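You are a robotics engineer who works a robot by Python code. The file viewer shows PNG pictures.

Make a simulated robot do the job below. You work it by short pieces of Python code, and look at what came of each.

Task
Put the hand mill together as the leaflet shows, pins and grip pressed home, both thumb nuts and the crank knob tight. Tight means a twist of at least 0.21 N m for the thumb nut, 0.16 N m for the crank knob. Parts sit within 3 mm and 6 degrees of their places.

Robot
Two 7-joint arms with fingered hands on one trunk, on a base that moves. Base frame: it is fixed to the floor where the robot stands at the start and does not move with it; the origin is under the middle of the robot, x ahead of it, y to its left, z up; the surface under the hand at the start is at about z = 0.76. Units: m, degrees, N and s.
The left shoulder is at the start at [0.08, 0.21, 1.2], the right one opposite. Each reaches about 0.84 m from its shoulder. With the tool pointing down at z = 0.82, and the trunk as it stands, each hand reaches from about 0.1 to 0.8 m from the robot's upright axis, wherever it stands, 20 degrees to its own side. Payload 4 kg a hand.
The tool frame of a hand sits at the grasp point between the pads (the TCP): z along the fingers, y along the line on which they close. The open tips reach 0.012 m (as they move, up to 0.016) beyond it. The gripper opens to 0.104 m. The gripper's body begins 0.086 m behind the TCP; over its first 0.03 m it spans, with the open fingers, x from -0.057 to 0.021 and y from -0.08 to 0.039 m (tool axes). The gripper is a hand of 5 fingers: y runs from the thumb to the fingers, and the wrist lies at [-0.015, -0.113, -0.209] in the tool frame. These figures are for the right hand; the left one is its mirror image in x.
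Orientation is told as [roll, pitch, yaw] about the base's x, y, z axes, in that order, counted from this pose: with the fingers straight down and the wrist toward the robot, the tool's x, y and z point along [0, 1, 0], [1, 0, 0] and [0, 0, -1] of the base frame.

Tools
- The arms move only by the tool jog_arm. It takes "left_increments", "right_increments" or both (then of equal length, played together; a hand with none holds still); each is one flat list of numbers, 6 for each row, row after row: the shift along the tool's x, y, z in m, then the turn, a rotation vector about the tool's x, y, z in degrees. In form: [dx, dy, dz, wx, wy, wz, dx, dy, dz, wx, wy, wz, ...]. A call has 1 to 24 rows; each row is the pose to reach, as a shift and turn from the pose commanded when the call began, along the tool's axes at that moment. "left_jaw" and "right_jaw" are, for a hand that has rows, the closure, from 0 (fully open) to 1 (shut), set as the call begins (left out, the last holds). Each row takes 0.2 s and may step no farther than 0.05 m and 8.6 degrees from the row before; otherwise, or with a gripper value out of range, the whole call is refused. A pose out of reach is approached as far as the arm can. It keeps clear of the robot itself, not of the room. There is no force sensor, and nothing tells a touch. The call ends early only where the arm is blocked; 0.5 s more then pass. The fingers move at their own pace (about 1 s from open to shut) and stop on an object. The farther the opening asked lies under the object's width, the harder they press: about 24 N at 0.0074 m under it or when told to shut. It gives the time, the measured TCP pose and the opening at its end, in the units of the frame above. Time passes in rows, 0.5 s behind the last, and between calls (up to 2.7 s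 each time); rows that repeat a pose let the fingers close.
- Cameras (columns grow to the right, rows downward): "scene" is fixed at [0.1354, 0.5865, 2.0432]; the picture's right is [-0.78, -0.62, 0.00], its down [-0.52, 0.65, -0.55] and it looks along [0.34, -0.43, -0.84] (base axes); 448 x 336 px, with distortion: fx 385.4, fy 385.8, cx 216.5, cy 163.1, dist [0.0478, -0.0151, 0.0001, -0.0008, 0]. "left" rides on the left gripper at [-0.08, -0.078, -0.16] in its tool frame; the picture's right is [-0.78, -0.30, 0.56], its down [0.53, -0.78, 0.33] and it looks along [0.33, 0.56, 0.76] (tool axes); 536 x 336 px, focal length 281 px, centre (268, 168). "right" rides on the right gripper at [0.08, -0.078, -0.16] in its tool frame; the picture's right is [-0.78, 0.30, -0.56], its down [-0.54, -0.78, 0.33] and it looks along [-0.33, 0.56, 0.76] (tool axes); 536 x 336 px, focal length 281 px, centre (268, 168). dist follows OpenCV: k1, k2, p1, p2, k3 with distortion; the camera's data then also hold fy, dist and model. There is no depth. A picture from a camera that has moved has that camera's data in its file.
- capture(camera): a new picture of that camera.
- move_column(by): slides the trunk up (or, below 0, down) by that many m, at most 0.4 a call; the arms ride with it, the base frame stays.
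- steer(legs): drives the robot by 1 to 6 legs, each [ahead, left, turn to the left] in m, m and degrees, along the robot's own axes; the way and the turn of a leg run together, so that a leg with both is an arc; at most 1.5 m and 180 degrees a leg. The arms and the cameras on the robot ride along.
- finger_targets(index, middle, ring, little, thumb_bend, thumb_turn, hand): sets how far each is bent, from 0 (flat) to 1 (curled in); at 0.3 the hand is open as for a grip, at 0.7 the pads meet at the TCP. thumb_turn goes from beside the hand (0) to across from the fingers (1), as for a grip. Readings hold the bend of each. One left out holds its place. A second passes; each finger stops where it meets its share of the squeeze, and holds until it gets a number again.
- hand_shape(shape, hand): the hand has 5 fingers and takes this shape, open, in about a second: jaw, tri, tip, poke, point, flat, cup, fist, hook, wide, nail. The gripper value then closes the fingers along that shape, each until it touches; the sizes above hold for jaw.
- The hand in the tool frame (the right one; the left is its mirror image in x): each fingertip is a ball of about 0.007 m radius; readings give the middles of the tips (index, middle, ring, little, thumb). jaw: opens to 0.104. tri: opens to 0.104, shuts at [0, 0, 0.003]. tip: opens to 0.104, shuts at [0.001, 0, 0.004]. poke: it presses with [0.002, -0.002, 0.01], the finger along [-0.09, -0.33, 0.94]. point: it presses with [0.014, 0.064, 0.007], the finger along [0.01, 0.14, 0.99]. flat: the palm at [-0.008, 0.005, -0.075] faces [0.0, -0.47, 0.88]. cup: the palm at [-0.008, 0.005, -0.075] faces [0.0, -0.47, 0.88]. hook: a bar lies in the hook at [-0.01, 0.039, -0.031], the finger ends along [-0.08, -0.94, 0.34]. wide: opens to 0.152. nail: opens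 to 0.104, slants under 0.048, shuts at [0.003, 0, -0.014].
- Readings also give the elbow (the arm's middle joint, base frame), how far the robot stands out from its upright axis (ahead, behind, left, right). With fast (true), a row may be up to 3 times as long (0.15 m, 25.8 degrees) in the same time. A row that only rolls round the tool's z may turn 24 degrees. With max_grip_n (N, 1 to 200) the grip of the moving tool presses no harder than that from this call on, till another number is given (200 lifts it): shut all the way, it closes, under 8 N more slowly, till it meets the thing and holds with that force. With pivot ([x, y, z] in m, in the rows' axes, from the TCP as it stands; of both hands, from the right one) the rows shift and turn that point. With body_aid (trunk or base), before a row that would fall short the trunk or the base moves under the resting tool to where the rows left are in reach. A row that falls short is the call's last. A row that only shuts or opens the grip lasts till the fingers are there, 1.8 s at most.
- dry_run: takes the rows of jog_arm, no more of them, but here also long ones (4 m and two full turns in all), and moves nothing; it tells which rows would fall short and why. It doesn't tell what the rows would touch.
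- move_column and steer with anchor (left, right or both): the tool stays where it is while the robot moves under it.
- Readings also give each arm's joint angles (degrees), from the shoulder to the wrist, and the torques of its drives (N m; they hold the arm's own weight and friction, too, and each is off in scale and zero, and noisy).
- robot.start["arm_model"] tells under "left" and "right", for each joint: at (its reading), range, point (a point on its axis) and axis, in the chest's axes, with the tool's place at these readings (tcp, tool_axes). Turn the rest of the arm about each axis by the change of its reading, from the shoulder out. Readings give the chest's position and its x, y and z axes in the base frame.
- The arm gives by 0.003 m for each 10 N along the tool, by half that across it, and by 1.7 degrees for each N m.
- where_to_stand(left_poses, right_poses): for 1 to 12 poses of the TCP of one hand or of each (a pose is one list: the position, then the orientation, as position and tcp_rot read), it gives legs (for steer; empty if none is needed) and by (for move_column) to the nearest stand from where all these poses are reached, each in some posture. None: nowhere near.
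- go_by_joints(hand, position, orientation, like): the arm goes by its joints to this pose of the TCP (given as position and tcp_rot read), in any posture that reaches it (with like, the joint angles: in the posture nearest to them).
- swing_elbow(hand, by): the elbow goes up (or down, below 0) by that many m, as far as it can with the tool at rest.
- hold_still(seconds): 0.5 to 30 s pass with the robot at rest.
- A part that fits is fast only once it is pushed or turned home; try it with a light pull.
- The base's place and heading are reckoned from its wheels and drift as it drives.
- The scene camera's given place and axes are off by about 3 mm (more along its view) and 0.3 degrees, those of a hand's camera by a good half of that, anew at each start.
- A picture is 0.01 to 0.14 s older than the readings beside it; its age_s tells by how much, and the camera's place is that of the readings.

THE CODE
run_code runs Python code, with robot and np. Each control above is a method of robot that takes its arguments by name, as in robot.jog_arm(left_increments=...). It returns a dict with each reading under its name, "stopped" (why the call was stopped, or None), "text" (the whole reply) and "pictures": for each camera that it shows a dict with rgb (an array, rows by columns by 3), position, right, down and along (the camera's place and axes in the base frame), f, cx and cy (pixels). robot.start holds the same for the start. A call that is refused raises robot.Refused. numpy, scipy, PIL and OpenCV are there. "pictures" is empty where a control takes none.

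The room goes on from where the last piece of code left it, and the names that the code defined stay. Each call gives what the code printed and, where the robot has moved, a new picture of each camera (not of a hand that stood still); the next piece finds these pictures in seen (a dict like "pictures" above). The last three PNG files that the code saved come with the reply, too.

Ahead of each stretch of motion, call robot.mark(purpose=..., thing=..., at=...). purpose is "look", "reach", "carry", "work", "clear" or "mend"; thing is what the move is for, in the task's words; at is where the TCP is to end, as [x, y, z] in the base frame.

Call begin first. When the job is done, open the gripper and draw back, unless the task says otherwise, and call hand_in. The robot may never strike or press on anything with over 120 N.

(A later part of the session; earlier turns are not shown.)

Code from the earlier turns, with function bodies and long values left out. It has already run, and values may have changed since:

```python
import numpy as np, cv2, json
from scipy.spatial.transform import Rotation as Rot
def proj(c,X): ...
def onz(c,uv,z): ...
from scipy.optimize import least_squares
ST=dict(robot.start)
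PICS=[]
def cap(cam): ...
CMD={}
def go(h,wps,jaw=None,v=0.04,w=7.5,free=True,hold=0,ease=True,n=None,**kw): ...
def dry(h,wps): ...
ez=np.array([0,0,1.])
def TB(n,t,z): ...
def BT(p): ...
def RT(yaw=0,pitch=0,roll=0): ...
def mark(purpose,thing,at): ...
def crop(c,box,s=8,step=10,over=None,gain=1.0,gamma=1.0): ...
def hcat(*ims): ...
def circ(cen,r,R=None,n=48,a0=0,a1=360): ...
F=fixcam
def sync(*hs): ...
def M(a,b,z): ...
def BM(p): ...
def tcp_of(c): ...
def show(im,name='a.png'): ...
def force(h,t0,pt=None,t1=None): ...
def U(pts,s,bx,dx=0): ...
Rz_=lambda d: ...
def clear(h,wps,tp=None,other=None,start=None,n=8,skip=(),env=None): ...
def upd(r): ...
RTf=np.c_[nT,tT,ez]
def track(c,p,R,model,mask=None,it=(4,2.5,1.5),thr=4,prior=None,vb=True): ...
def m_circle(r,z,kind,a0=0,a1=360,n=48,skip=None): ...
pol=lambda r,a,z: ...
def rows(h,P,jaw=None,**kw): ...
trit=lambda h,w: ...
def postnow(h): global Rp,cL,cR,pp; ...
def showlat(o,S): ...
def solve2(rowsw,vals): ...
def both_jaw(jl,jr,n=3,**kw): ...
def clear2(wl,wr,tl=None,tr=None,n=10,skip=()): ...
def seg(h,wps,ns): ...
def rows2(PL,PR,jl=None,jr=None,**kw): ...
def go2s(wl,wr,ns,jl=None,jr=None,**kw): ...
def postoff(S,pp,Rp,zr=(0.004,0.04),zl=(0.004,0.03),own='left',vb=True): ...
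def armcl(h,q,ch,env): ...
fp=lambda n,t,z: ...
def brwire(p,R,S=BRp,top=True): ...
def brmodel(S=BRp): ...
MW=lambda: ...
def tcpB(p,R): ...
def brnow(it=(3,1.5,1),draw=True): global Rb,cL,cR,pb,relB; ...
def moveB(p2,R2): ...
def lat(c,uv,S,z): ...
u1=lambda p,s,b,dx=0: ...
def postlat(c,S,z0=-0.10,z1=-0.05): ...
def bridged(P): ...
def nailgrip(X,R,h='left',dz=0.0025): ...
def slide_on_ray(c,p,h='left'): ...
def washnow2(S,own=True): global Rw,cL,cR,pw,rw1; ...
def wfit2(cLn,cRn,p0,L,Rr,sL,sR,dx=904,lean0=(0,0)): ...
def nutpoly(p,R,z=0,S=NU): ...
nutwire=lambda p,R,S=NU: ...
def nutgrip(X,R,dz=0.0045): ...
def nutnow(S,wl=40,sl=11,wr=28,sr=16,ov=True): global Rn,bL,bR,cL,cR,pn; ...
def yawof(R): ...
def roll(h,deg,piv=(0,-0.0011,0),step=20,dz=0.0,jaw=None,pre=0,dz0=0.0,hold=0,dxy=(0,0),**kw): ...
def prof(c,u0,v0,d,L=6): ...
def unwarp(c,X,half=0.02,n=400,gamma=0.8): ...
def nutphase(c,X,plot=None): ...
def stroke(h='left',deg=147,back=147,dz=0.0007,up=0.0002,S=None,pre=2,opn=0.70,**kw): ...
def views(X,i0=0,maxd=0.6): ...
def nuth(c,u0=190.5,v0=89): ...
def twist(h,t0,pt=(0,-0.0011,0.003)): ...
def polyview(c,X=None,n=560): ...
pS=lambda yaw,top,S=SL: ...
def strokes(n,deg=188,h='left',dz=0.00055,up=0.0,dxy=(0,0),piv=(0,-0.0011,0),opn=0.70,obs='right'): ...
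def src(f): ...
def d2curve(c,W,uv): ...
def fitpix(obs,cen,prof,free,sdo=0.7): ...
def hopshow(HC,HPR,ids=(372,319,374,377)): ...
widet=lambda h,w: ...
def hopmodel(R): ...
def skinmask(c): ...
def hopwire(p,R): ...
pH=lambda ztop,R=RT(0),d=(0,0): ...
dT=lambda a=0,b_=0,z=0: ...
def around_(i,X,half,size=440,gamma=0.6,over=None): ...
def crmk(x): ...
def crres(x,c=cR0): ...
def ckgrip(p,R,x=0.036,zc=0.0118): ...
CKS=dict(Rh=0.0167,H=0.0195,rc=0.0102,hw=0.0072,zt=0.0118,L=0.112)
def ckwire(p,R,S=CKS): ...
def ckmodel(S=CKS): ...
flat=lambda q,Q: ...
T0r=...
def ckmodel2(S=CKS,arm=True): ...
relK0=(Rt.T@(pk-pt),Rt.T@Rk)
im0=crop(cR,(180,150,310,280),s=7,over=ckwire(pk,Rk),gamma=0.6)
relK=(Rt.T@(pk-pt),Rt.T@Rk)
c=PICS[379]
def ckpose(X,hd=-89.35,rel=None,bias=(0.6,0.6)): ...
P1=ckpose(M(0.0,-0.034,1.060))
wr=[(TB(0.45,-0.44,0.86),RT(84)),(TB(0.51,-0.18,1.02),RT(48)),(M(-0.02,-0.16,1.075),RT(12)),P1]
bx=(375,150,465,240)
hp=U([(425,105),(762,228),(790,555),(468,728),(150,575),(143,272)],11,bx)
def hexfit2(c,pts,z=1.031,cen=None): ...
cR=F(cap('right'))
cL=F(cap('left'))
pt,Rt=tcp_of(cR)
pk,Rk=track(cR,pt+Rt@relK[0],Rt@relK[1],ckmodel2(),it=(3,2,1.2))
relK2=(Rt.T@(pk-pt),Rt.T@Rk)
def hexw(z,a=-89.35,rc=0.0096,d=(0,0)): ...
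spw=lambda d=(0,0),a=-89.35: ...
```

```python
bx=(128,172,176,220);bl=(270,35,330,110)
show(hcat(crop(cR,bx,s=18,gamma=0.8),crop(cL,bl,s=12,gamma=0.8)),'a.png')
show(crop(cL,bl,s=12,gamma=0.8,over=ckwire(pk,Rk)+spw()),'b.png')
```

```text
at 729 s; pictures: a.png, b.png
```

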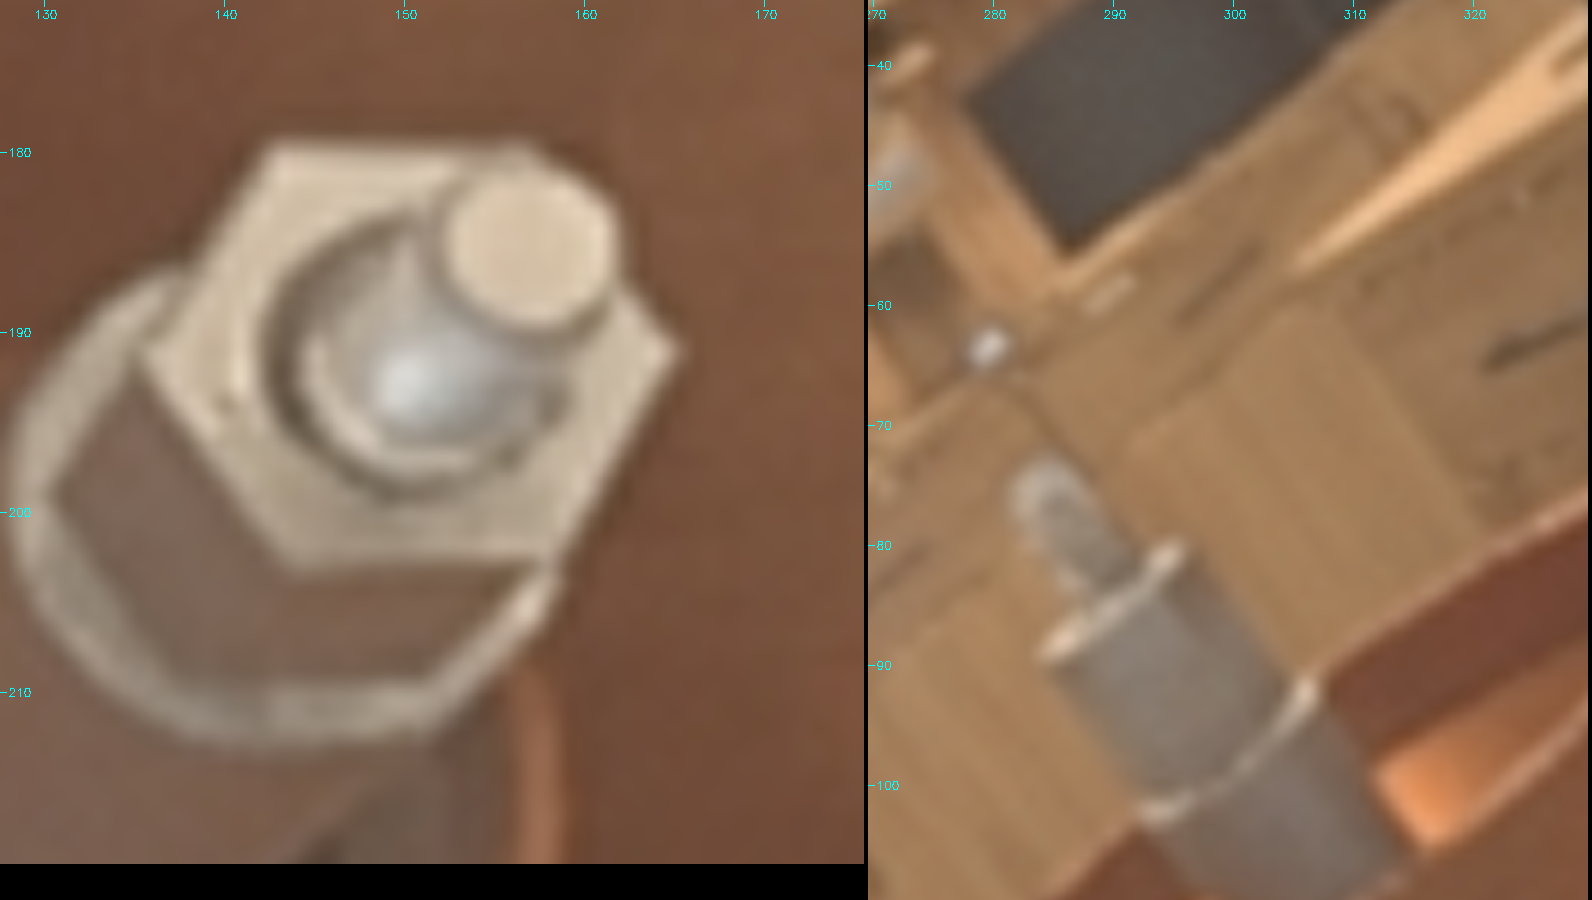

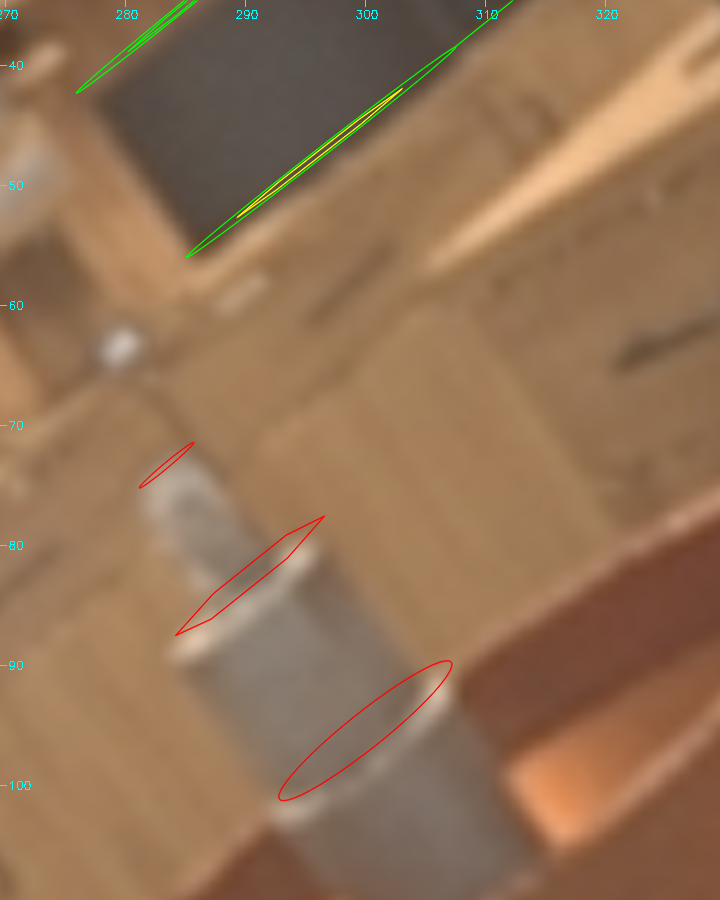

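```python
hp=U([(268,140),(528,142),(686,350),(555,565),(292,575),(135,352)],18,bx)
hx_=hexfit2(cR,hp)
print('spindle top',BM(np.ravel(onz(cR,u1((528,243),18,bx),1.045))))
# full pose fit of the hex top and shoulder as a check on depth
sm=[]
for k in range(6):
    A=pol(0.00953,30+60*k,0);B=pol(0.00953,90+60*k,0)
    for u_ in (0.2,0.35,0.5,0.65,0.8): sm.append((A+u_*(B-A),(B-A)/np.linalg.norm(B-A),'step'))
ps_,Rs_=track(cR,M(0,0,1.031)+dT(hx_[0]*1e-3,hx_[1]*1e-3),RTf@Rz_(-89),sm,it=(1.2,1.0),prior=lambda q,Q:np.r_[(q[2]-1.031)/0.001,Q[:2,2]/0.005]);print(BM(ps_))
```

```text
[ 0.33  2.01 60.57 10.  ] flat normal -89.4 [-0.1 -0.   0.4  0.  -0.4 -0.1  0.4 -0.1 -0.3 -0.1  0.   0.2]
spindle top [0.0006 0.0014 1.045 ]
n 27 med 0.14 sd [0.41 0.24 1.18 0.3  0.29 1.45] | T [0.6279 0.2428 1.0337] lean [-0.1  0.1] heading -88.4
[-0.0008  0.0021  1.0337]
at 729 s; pictures: none, as the robot has not moved
```

```python
DX=(0.0004,0.0022);relK=relK2
off=CMD['right'][0]-pt;print(BT(off))
off=np.array([0,0,0.0025])
def cko(z,d=None,hd=-89.0):
    d=d or DX;P=ckpose(M(d[0],d[1],z),hd);return (P[0]+off,P[1])
go('right',[cko(1.058,(DX[0],-0.008))+(0.012,),cko(1.054)+(0.008,),cko(1.0345)+(0.007,)],hold=1)
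T0r=np.array(ST['right_joint torques'])
def cknow(sl=14):
    global cR,cL,pt,Rt,pk,Rk,relK2
    cR=F(cap('right'));cL=F(cap('left'));pt,Rt=tcp_of(cR);pk,Rk=track(cR,pt+Rt@relK[0],Rt@relK[1],ckmodel2(),it=(2.5,1.5,1.2));relK2=(Rt.T@(pk-pt),Rt.T@Rk);print('rel',(relK2[0]*1000).round(1),relK2[1][:,2].round(3),'hub',((BM(pk)-[DX[0],DX[1],1.031])*1000).round(1))
    b1=(182,165,252,235);b2=(262,55,322,115)
    show(hcat(crop(cR,b1,s=12,gamma=0.6),crop(cL,b2,s=sl,gamma=0.7)),'a.png')
    show(hcat(crop(cR,b1,s=12,gamma=0.6,over=ckwire(pk,Rk)+spw(DX)),crop(cL,b2,s=sl,gamma=0.7,over=ckwire(pk,Rk)+spw(DX))),'b.png')
cknow()
```

```text
[-0.     -0.0001 -0.0005]
right T [0.6322 0.2078 1.0503] w 0.0089 err mm [ 0.1 -1.  -0.7] deg [-0.1 -0.2  0.3] t 732.1
pic 426 right
pic 427 left
n 99 med 0.22 sd [0.15 0.18 0.36 0.26 0.32 0.21] | T [0.6279 0.2421 1.0373] lean [ 0.7 -1.7] heading -87.6
rel [34.6 -4.2 12.6] [-0.054  0.025 -0.998] hub [-1.2 -0.8  6.3]
at 732 s; pictures: scene, right, a.png, b.png
```

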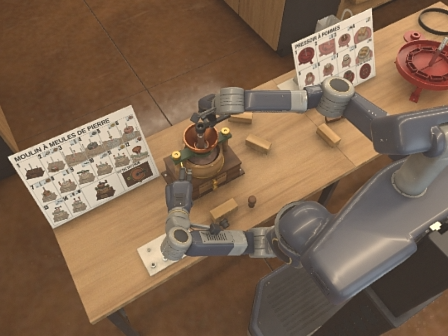

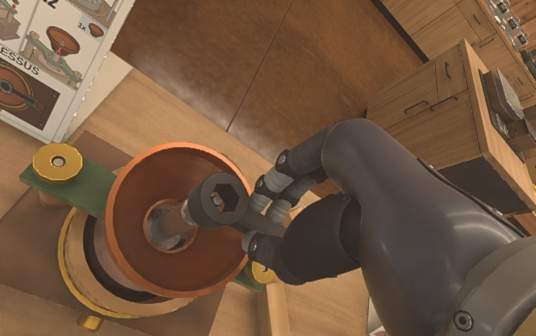

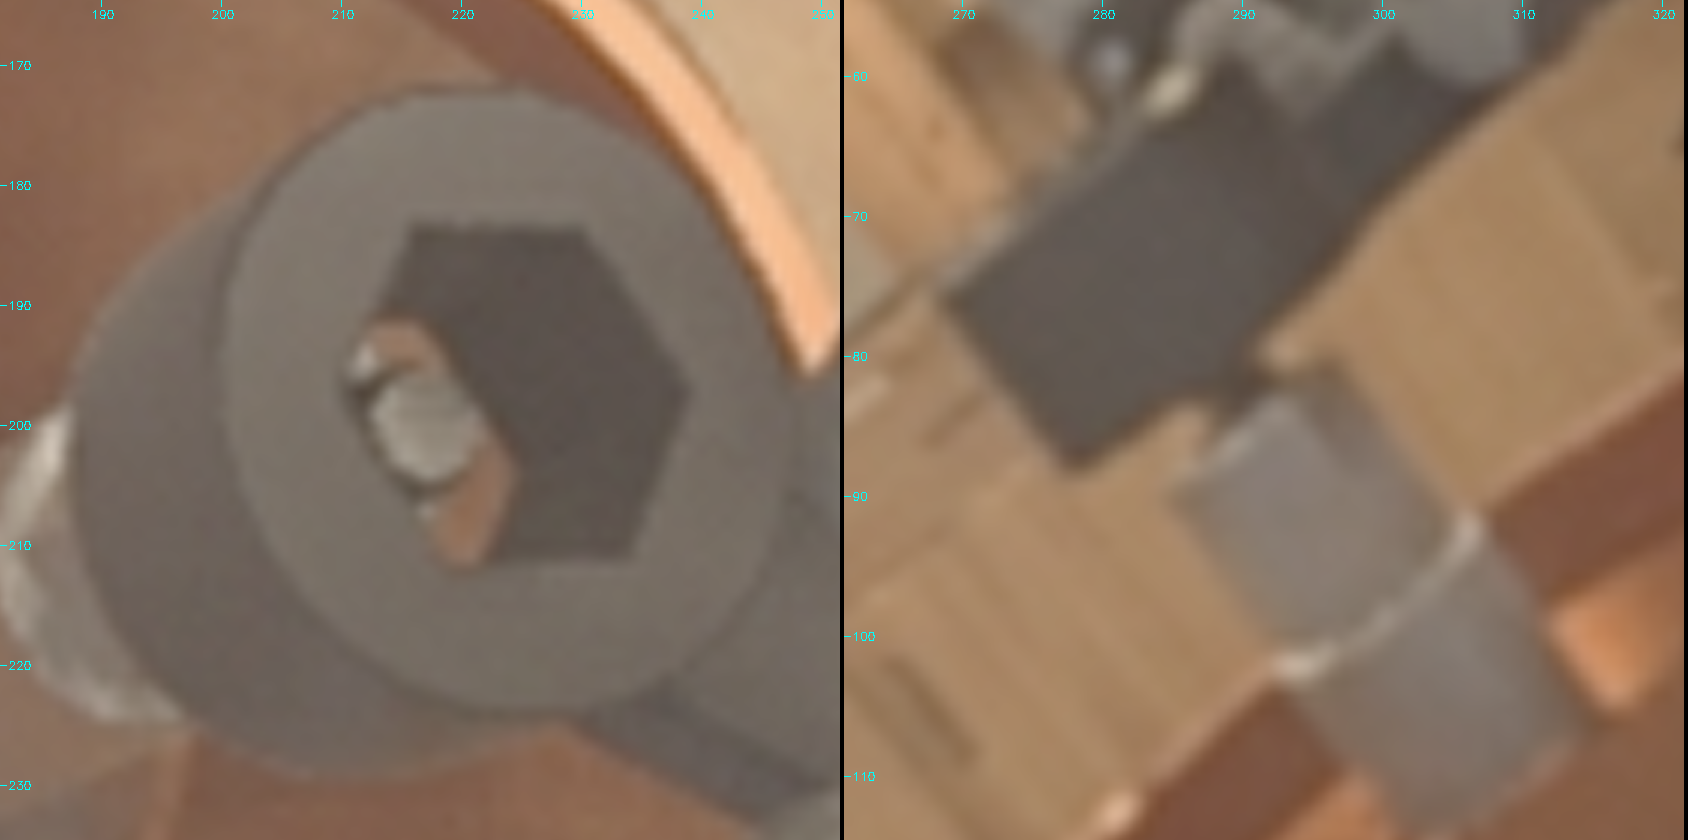

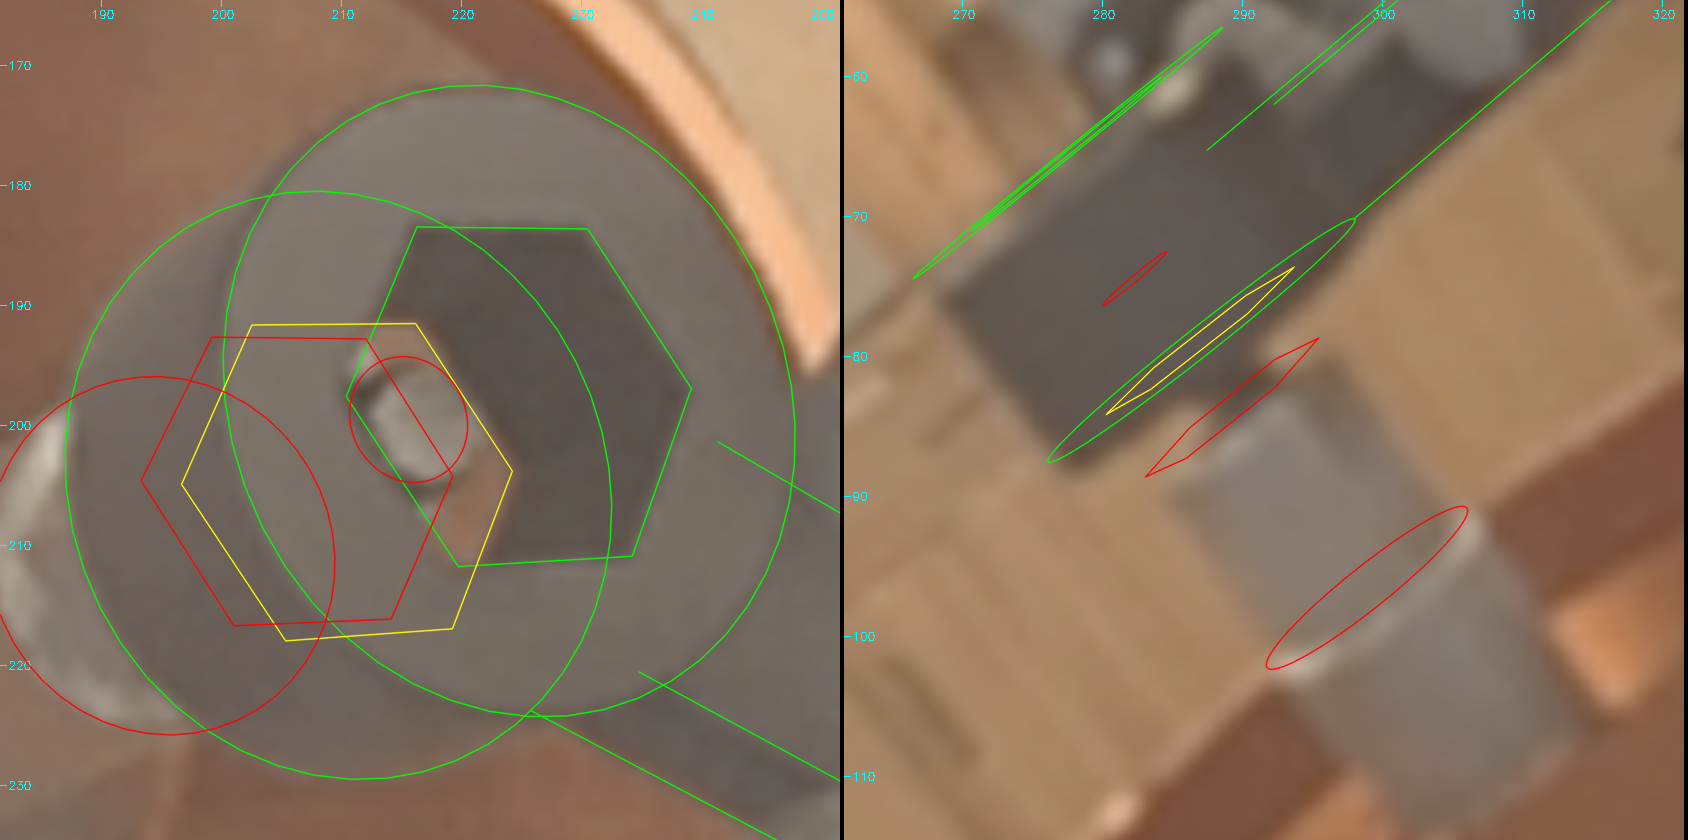

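```python
def ckmove(dzs,d=(0,0),hd=-89.0,extra=0.0):
    """rows that take the measured crank to level over the hex, then down by dzs"""
    Rb=Rot.from_rotvec(np.radians([-0.6,0.6-extra,0])).as_matrix();Q=RTf@Rz_(hd)@Rb@Rk.T;pc,Rc=CMD['right'];X=M(DX[0]+d[0],DX[1]+d[1],pk[2])
    return [(X+Q@(pc-pk)-z_*ez,Q@Rc) for z_ in dzs]
P_=ckmove([0.002,0.004,0.006,0.008,0.010,0.012],extra=0.3);print(BT(P_[0][0]-CMD['right'][0])*1000,np.degrees(Rot.from_matrix(P_[0][1]@CMD['right'][1].T).as_rotvec()@RTf))
rows('right',P_);print(force('right',T0r));cknow()
```

```text
[ 0.3734  1.0523 -1.1866] [-1.388  -0.0584 -1.3743]
right T [0.6317 0.2112 1.0412] w 0.0082 err [-0.7  1.6  1.7] stopped None t 733.8
(array([-0.4,  0.5, -4.4]), array([-0.1,  0.5,  0.1, -0.9,  0.1, -0. ,  0. ]))
pic 428 right
pic 429 left
n 54 med 0.19 sd [0.2  0.22 0.48 0.49 0.33 0.3 ] | T [0.6274 0.2443 1.0313] lean [ 1.5 -4.6] heading -88.0
rel [34.3 -5.9  8.8] [-0.128  0.047 -0.991] hub [-1.7  1.4  0.3]
at 734 s; pictures: scene, right, a.png, b.png
```

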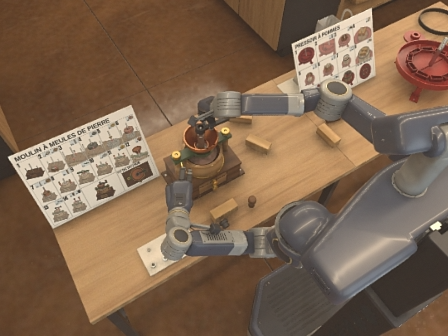

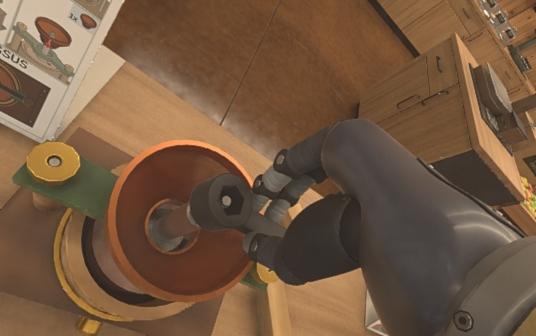

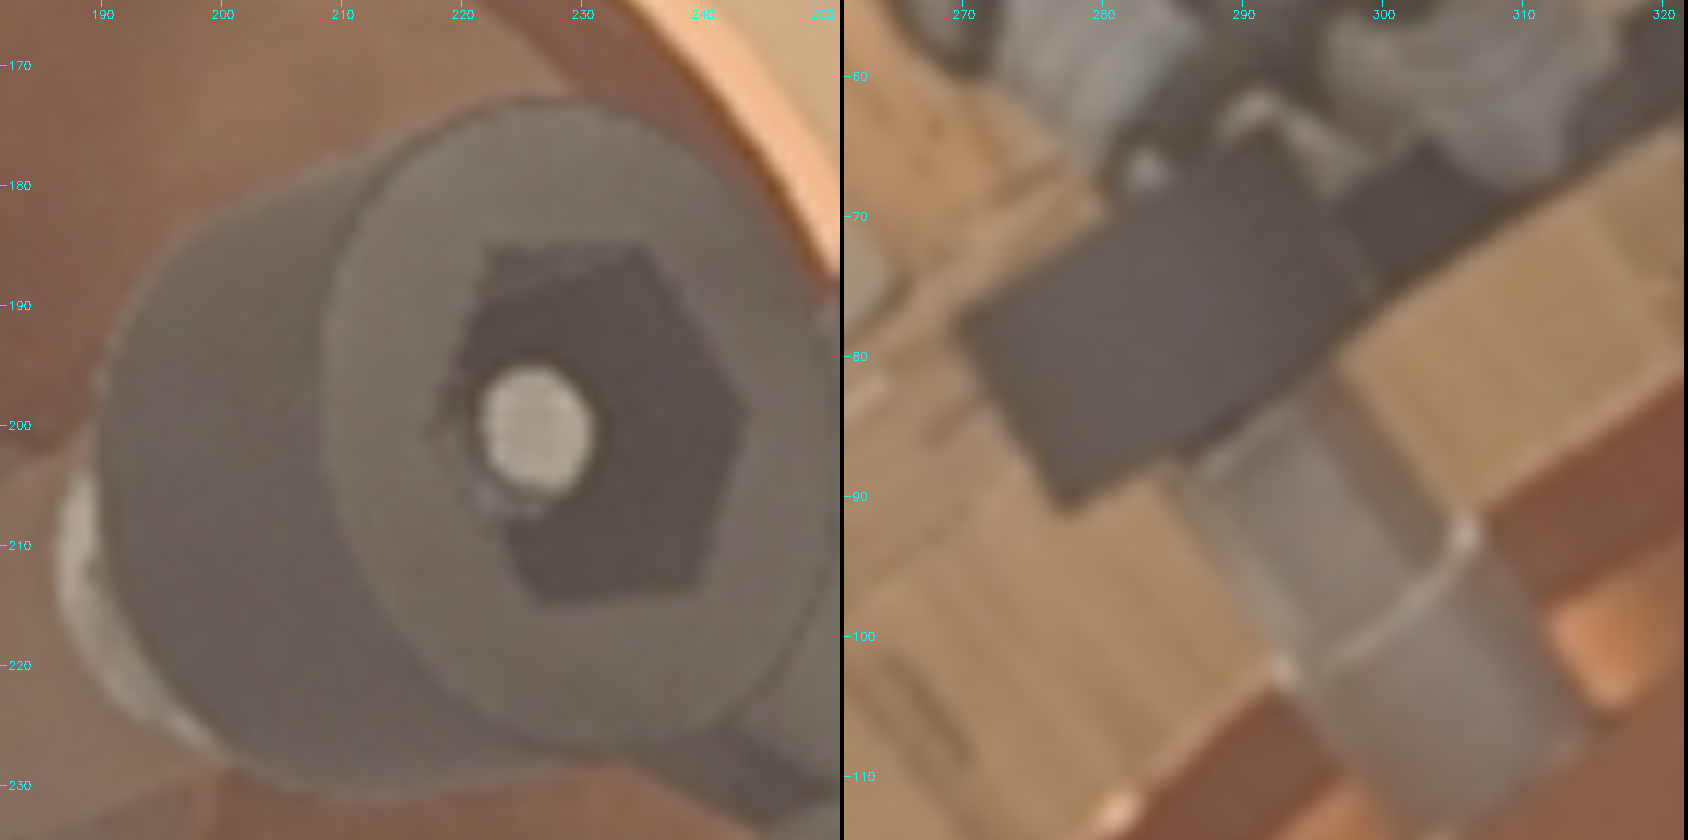

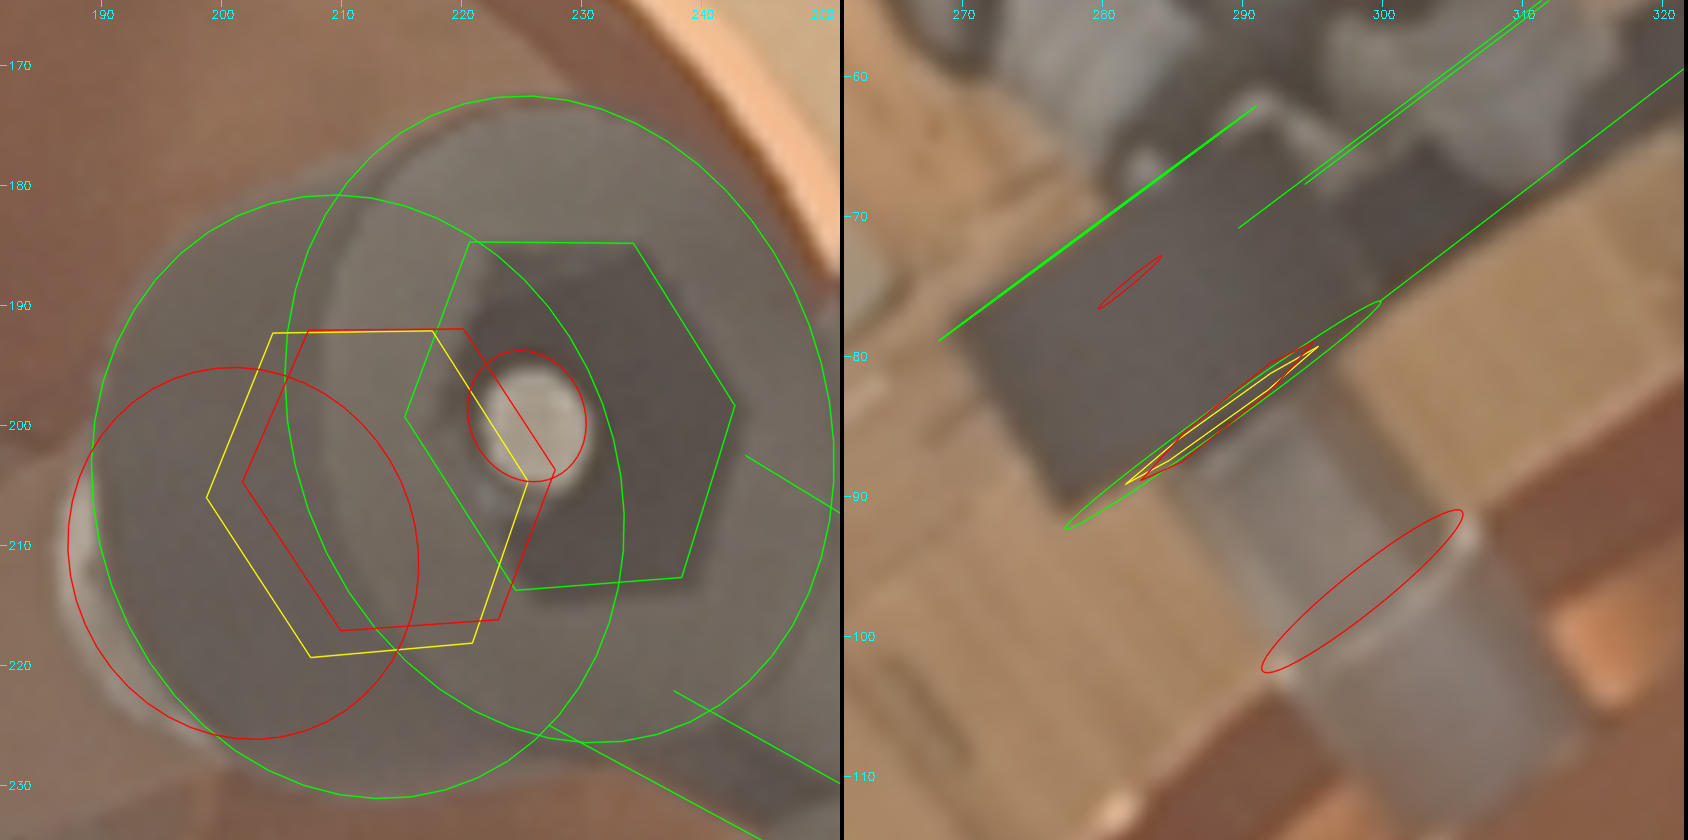

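```python
b1=(182,165,262,240)
hp=U([(488,252),(640,240),(750,412),(700,588),(535,605),(425,432)],12,(182,165,252,235))
def ckfitpts(c,hp,p,R):
    def f(x):
        q=p+x[:3]*1e-3;Q=Rot.from_rotvec(np.radians(x[3:])).as_matrix()@R
        V=q+np.array([[CKS['rc']*np.cos(np.radians(a)),CKS['rc']*np.sin(np.radians(a)),CKS['H']] for a in (150,90,30,-30,-90,-150)])@Q.T
        bot=U([(96,470),(125,300),(205,205),(125,640),(230,770),(370,803)],12,(182,165,252,235))
        return np.r_[(proj(c,V)-hp).ravel(),d2curve(c,circ(q,CKS['Rh'],Q,n=90),bot)]
    s=least_squares(f,np.zeros(6));print(s.fun.round(1));return p+s.x[:3]*1e-3,Rot.from_rotvec(np.radians(s.x[3:])).as_matrix()@R
pk,Rk=ckfitpts(cR,hp,pk,Rk);pk,Rk=track(cR,pk,Rk,ckmodel2(),it=(1.5,1.2),thr=2.5);relK2=(Rt.T@(pk-pt),Rt.T@Rk);print('rel',(relK2[0]*1000).round(1),relK2[1][:,2].round(3),'hub',((BM(pk)-[DX[0],DX[1],1.031])*1000).round(1),np.array(ST['right_fingertips'])[[0,1,4]].tolist())
show(hcat(crop(cR,(180,150,310,280),s=7,over=ckwire(pk,Rk),gamma=0.6),crop(cL,(262,35,362,125),s=9,gamma=0.7,over=ckwire(pk,Rk))),'b.png')
show(hcat(*[crop(c,(275,72,320,115),s=13,gamma=0.9) for c in (PICS[425],PICS[427],cL)]),'a.png')
```

```text
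[-0.1 -0.4  0.5  0.2 -0.3 -0.3 -0.2  0.   0.2  0.3  0.1  0.1  1.1 -0.
 -0.7 -0.1 -0.7  0.1]
n 94 med 0.3 sd [0.17 0.2  0.36 0.25 0.31 0.23] | T [0.626  0.2453 1.0338] lean [ 2.6 -8.4] heading -86.0
rel [35.1 -7.3  6.2] [-0.194  0.069 -0.979] hub [-3.1  2.4  2.8] [[0.0092, 0.009, 0.0036], [-0.0092, 0.0117, 0.0042], [-0.0015, -0.0146, 0.0037]]
at 734 s; pictures: b.png, a.png
```

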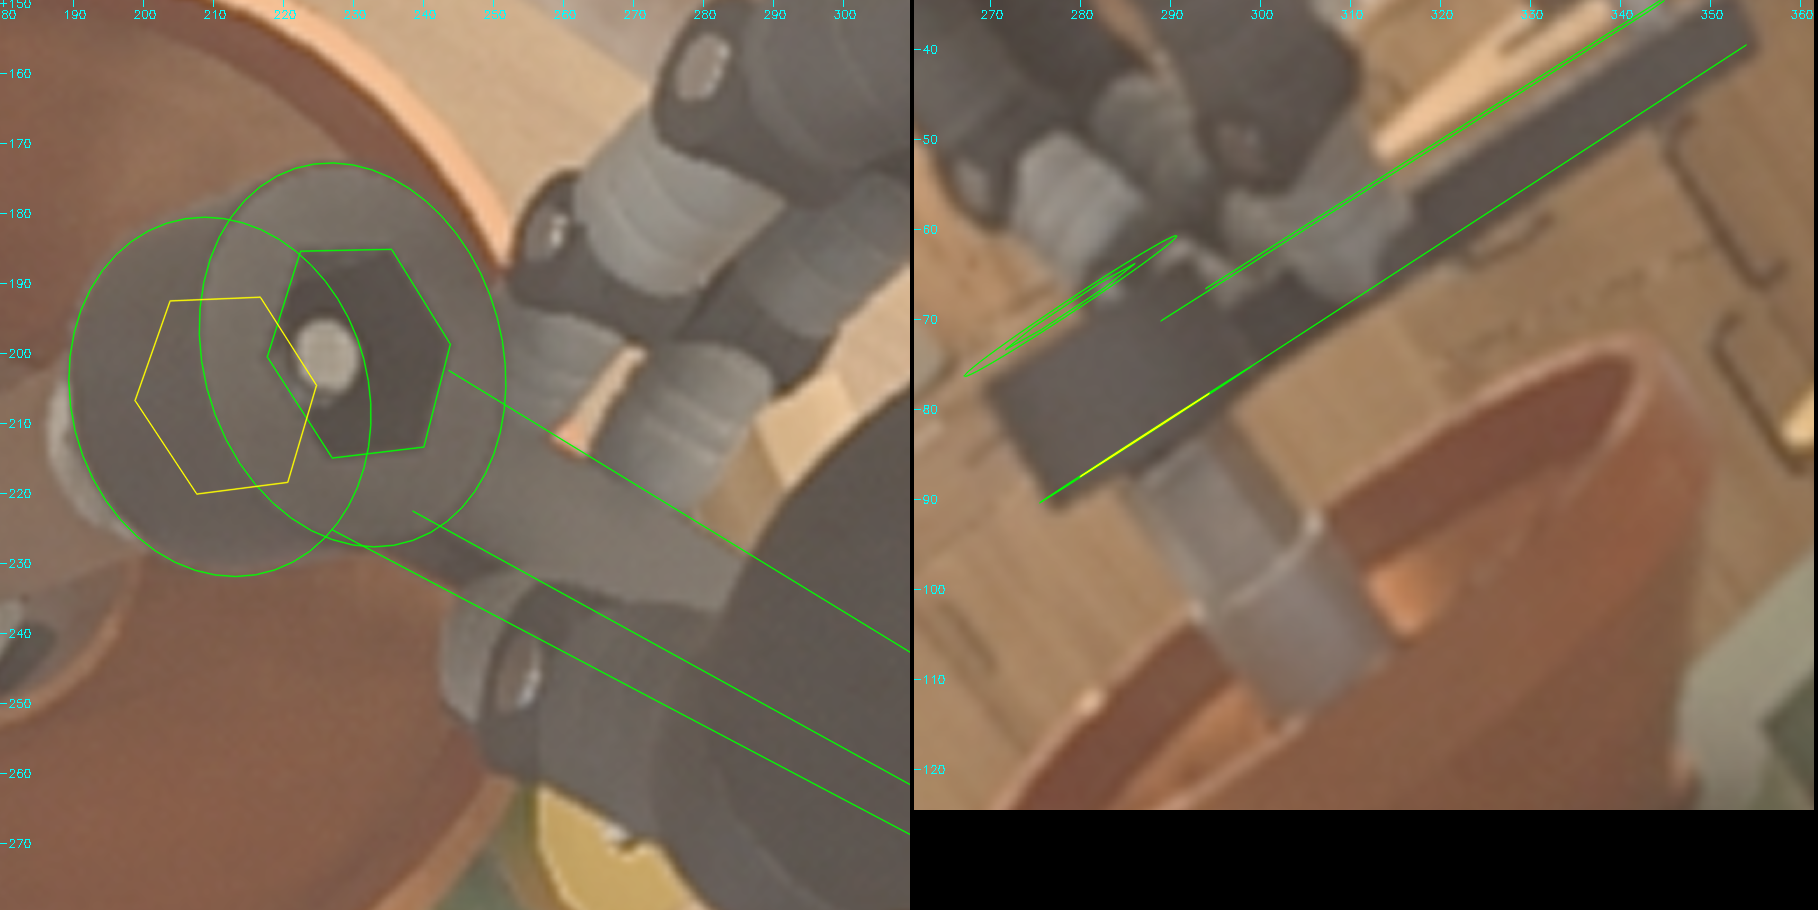

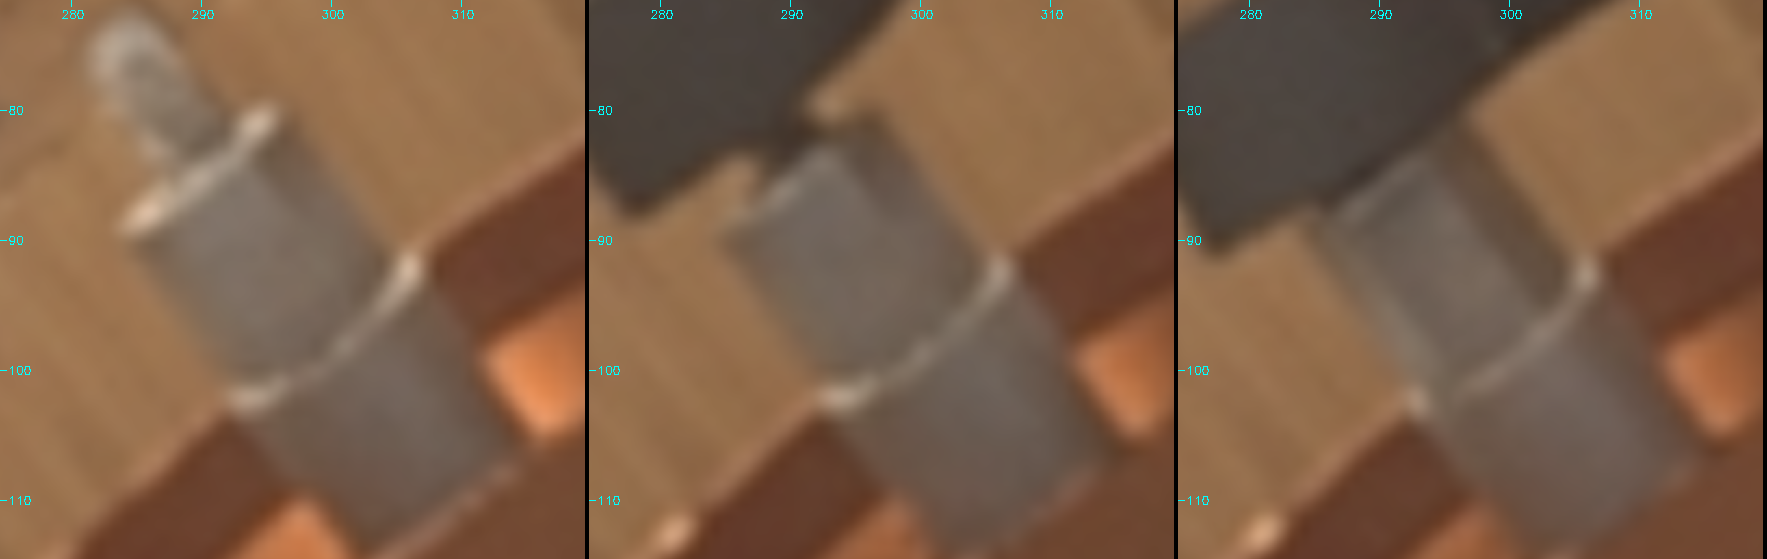

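```python
relK=relK2
def ckmove(steps,hd=-89.0):
    """steps: (dn, dt, height over the hex top, tilt) of the hub, in mm and degrees; from the measured pose"""
    out=[];pc,Rc=CMD['right']
    for a_,b_,z_,tl in steps:
        Rb=Rot.from_rotvec(np.radians([-0.6,0.6+tl,0])).as_matrix();Q=RTf@Rz_(hd)@Rb@Rk.T;X=M(DX[0]+a_*1e-3,DX[1]+b_*1e-3,1.031+z_*1e-3)
        out.append((X+Q@(pc-pk),Q@Rc))
    return out
P_=ckmove([(-2.5,2.0,6.5,7.5),(-0.8,0,6.5,6.5),(0,-1.2,6.0,6),(0,-1.2,6.0,6)])
print([np.round(BT(p-CMD['right'][0])*1000,1) for p,R in P_],np.degrees(Rot.from_matrix(P_[-1][1]@CMD['right'][1].T).as_rotvec()@RTf))
mark('mend','crank',P_[-1][0])
rows('right',P_);print(force('right',T0r));cknow();relK=relK2
```

```text
[array([-1.6, -0.7,  4.2]), array([ 0.1, -2.6,  4.8]), array([ 0.9, -3.7,  4.6]), array([ 0.9, -3.7,  4.6])] [-1.9545 -1.4807 -3.2683]
right T [0.6328 0.206  1.0437] w 0.0081 err [-0.5  0.1 -0.4] stopped None t 734.9
(array([ 0. , -0.8, -0.3]), array([ 0.2,  0.2,  0.6, -0.8,  0.1,  0. , -0. ]))
pic 430 right
pic 431 left
n 57 med 0.29 sd [0.2  0.28 0.53 0.4  0.43 0.29] | T [0.6265 0.2419 1.035 ] lean [ 1.8 -4.8] heading -87.4
rel [36.3 -9.3  6.1] [-0.161  0.086 -0.983] hub [-2.6 -0.9  4. ]
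at 735 s; pictures: scene, right, a.png, b.png
```

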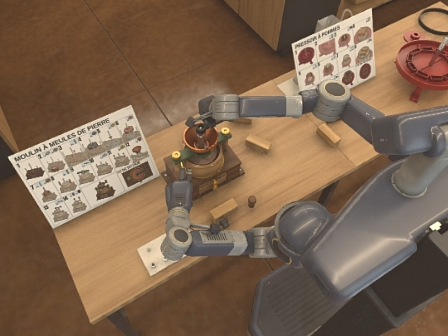

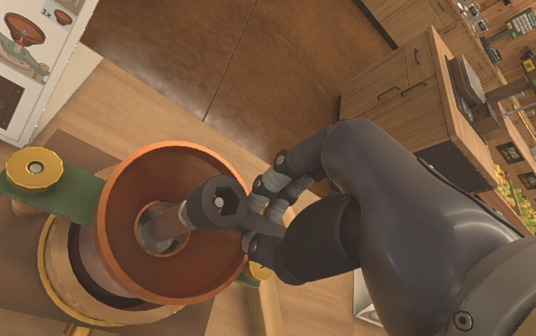

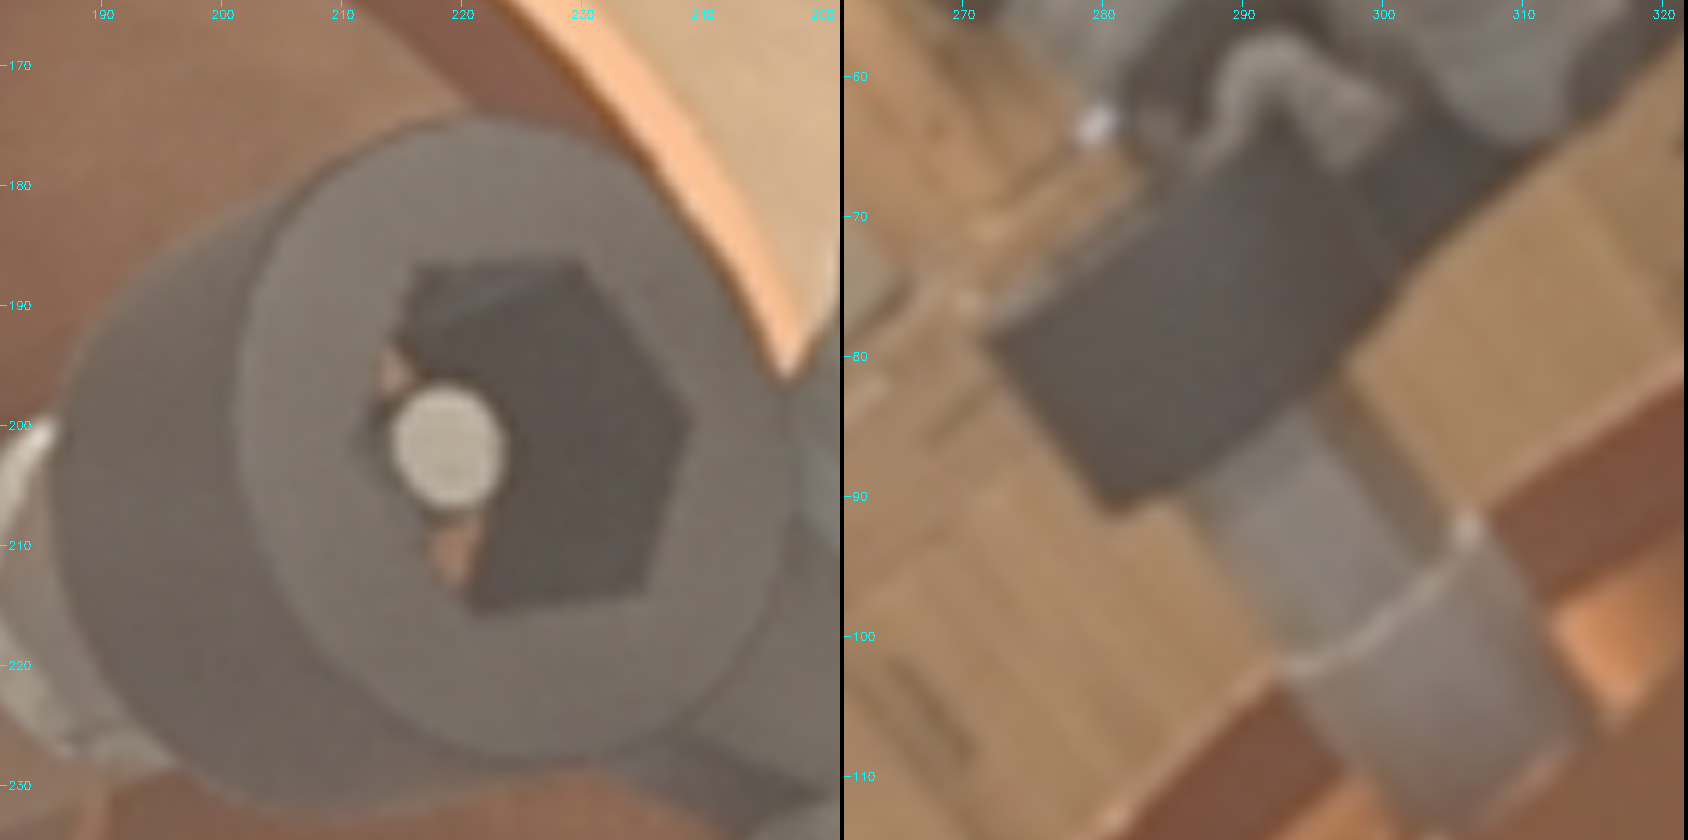

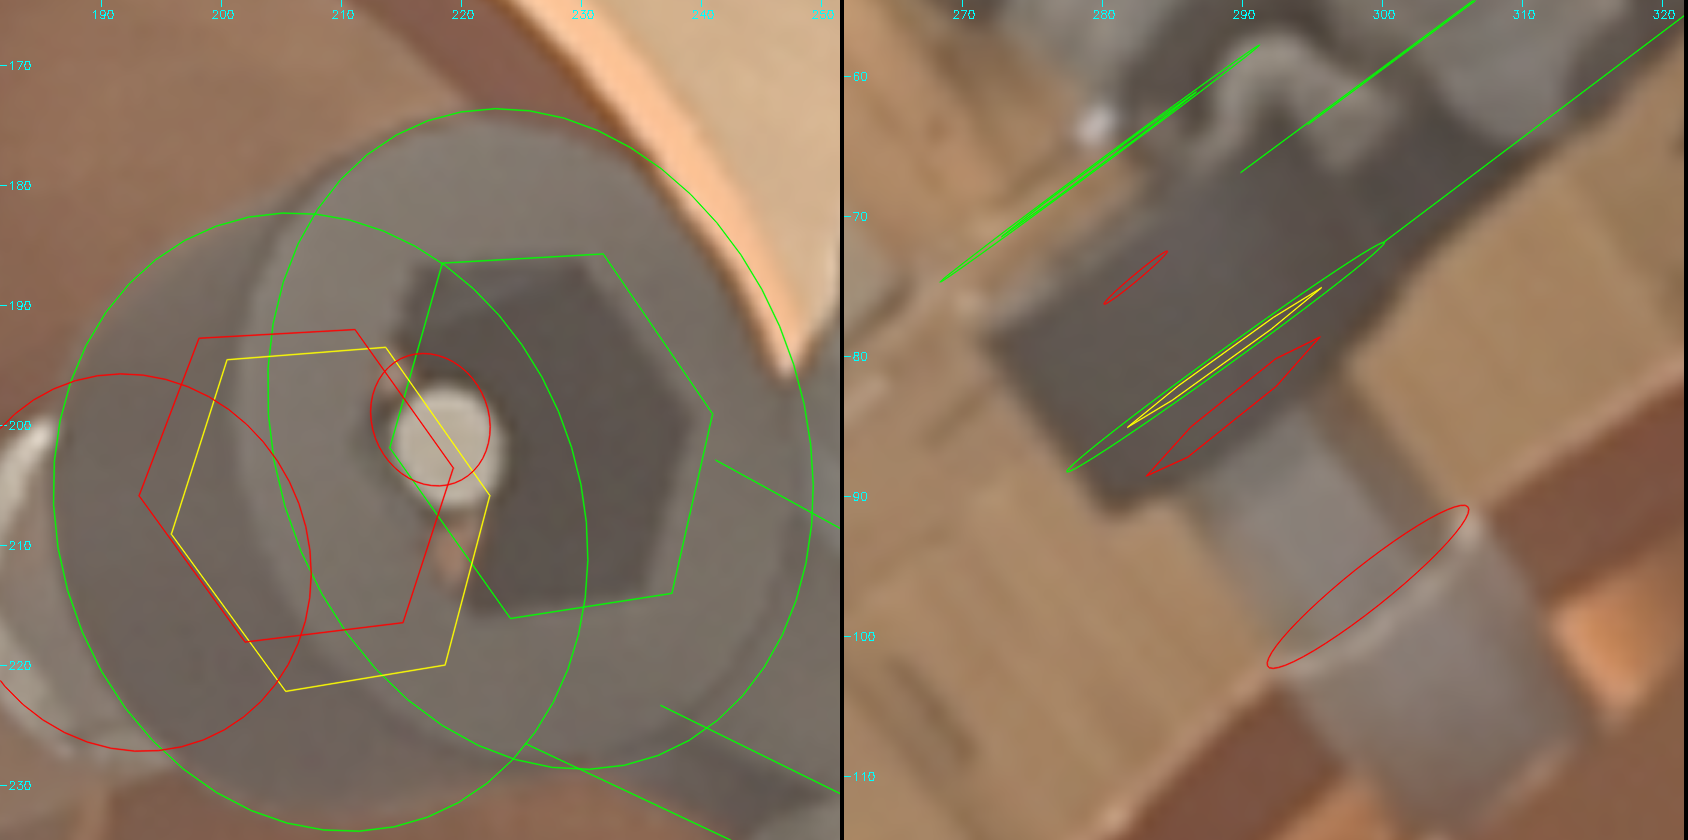

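```python
def cktrack(c,vb=True):
    pt,Rt=tcp_of(c);p0_,R0_=pt+Rt@relK0[0],Rt@relK0[1];piv=pt+Rt@np.array([0,-0.002,0.004]);best=None;md=ckmodel2()
    for pit in (0,2.5,5,7.5,10):
        for yw in (0,4,8):
            Q=Rot.from_rotvec(Rt@np.radians([0,pit,0])).as_matrix()@Rot.from_rotvec(Rt@np.radians([0,0,-yw])).as_matrix()
            try: p_,R_=track(c,piv+Q@(p0_-piv),Q@R0_,md,it=(3,2,1.2),thr=2.5,vb=False)
            except Exception as e: continue
            sc=(np.abs(track.last[1])<0.5).sum()
            if best is None or sc>best[0]: best=(sc,p_,R_,pit,yw)
    if vb: print('inliers',best[0],'start',best[3:])
    return track(c,best[1],best[2],md,it=(1.2,1.2),thr=2.5,vb=vb)
def cknow(sl=14,new=True):
    global cR,cL,pt,Rt,pk,Rk,relK2
    if new: cR=F(cap('right'));cL=F(cap('left'))
    pt,Rt=tcp_of(cR);pk,Rk=cktrack(cR);relK2=(Rt.T@(pk-pt),Rt.T@Rk);print('rel',(relK2[0]*1000).round(1),relK2[1][:,2].round(3),'hub',((BM(pk)-[DX[0],DX[1],1.031])*1000).round(1),np.array(ST['right_fingertips'])[[0,1,4]].tolist())
    b1=(182,165,252,235);b2=(262,55,322,115)
    show(hcat(crop(cR,b1,s=12,gamma=0.6),crop(cL,b2,s=sl,gamma=0.7)),'a.png')
    show(hcat(crop(cR,b1,s=12,gamma=0.6,over=ckwire(pk,Rk)+spw(DX)),crop(cL,b2,s=sl,gamma=0.7,over=ckwire(pk,Rk)+spw(DX))),'b.png')
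cknow(new=False)
```

```text
inliers 79 start (2.5, 8)
n 95 med 0.19 sd [0.15 0.19 0.31 0.25 0.31 0.2 ] | T [0.6282 0.2403 1.0313] lean [ 0.1 -1.4] heading -88.6
rel [35.2 -7.6 10. ] [-0.106  0.051 -0.993] hub [-0.9 -2.5  0.3] [[0.0102, 0.0091, 0.0043], [-0.0081, 0.0123, 0.0044], [-0.0001, -0.0154, 0.0029]]
at 735 s; pictures: a.png, b.png
```

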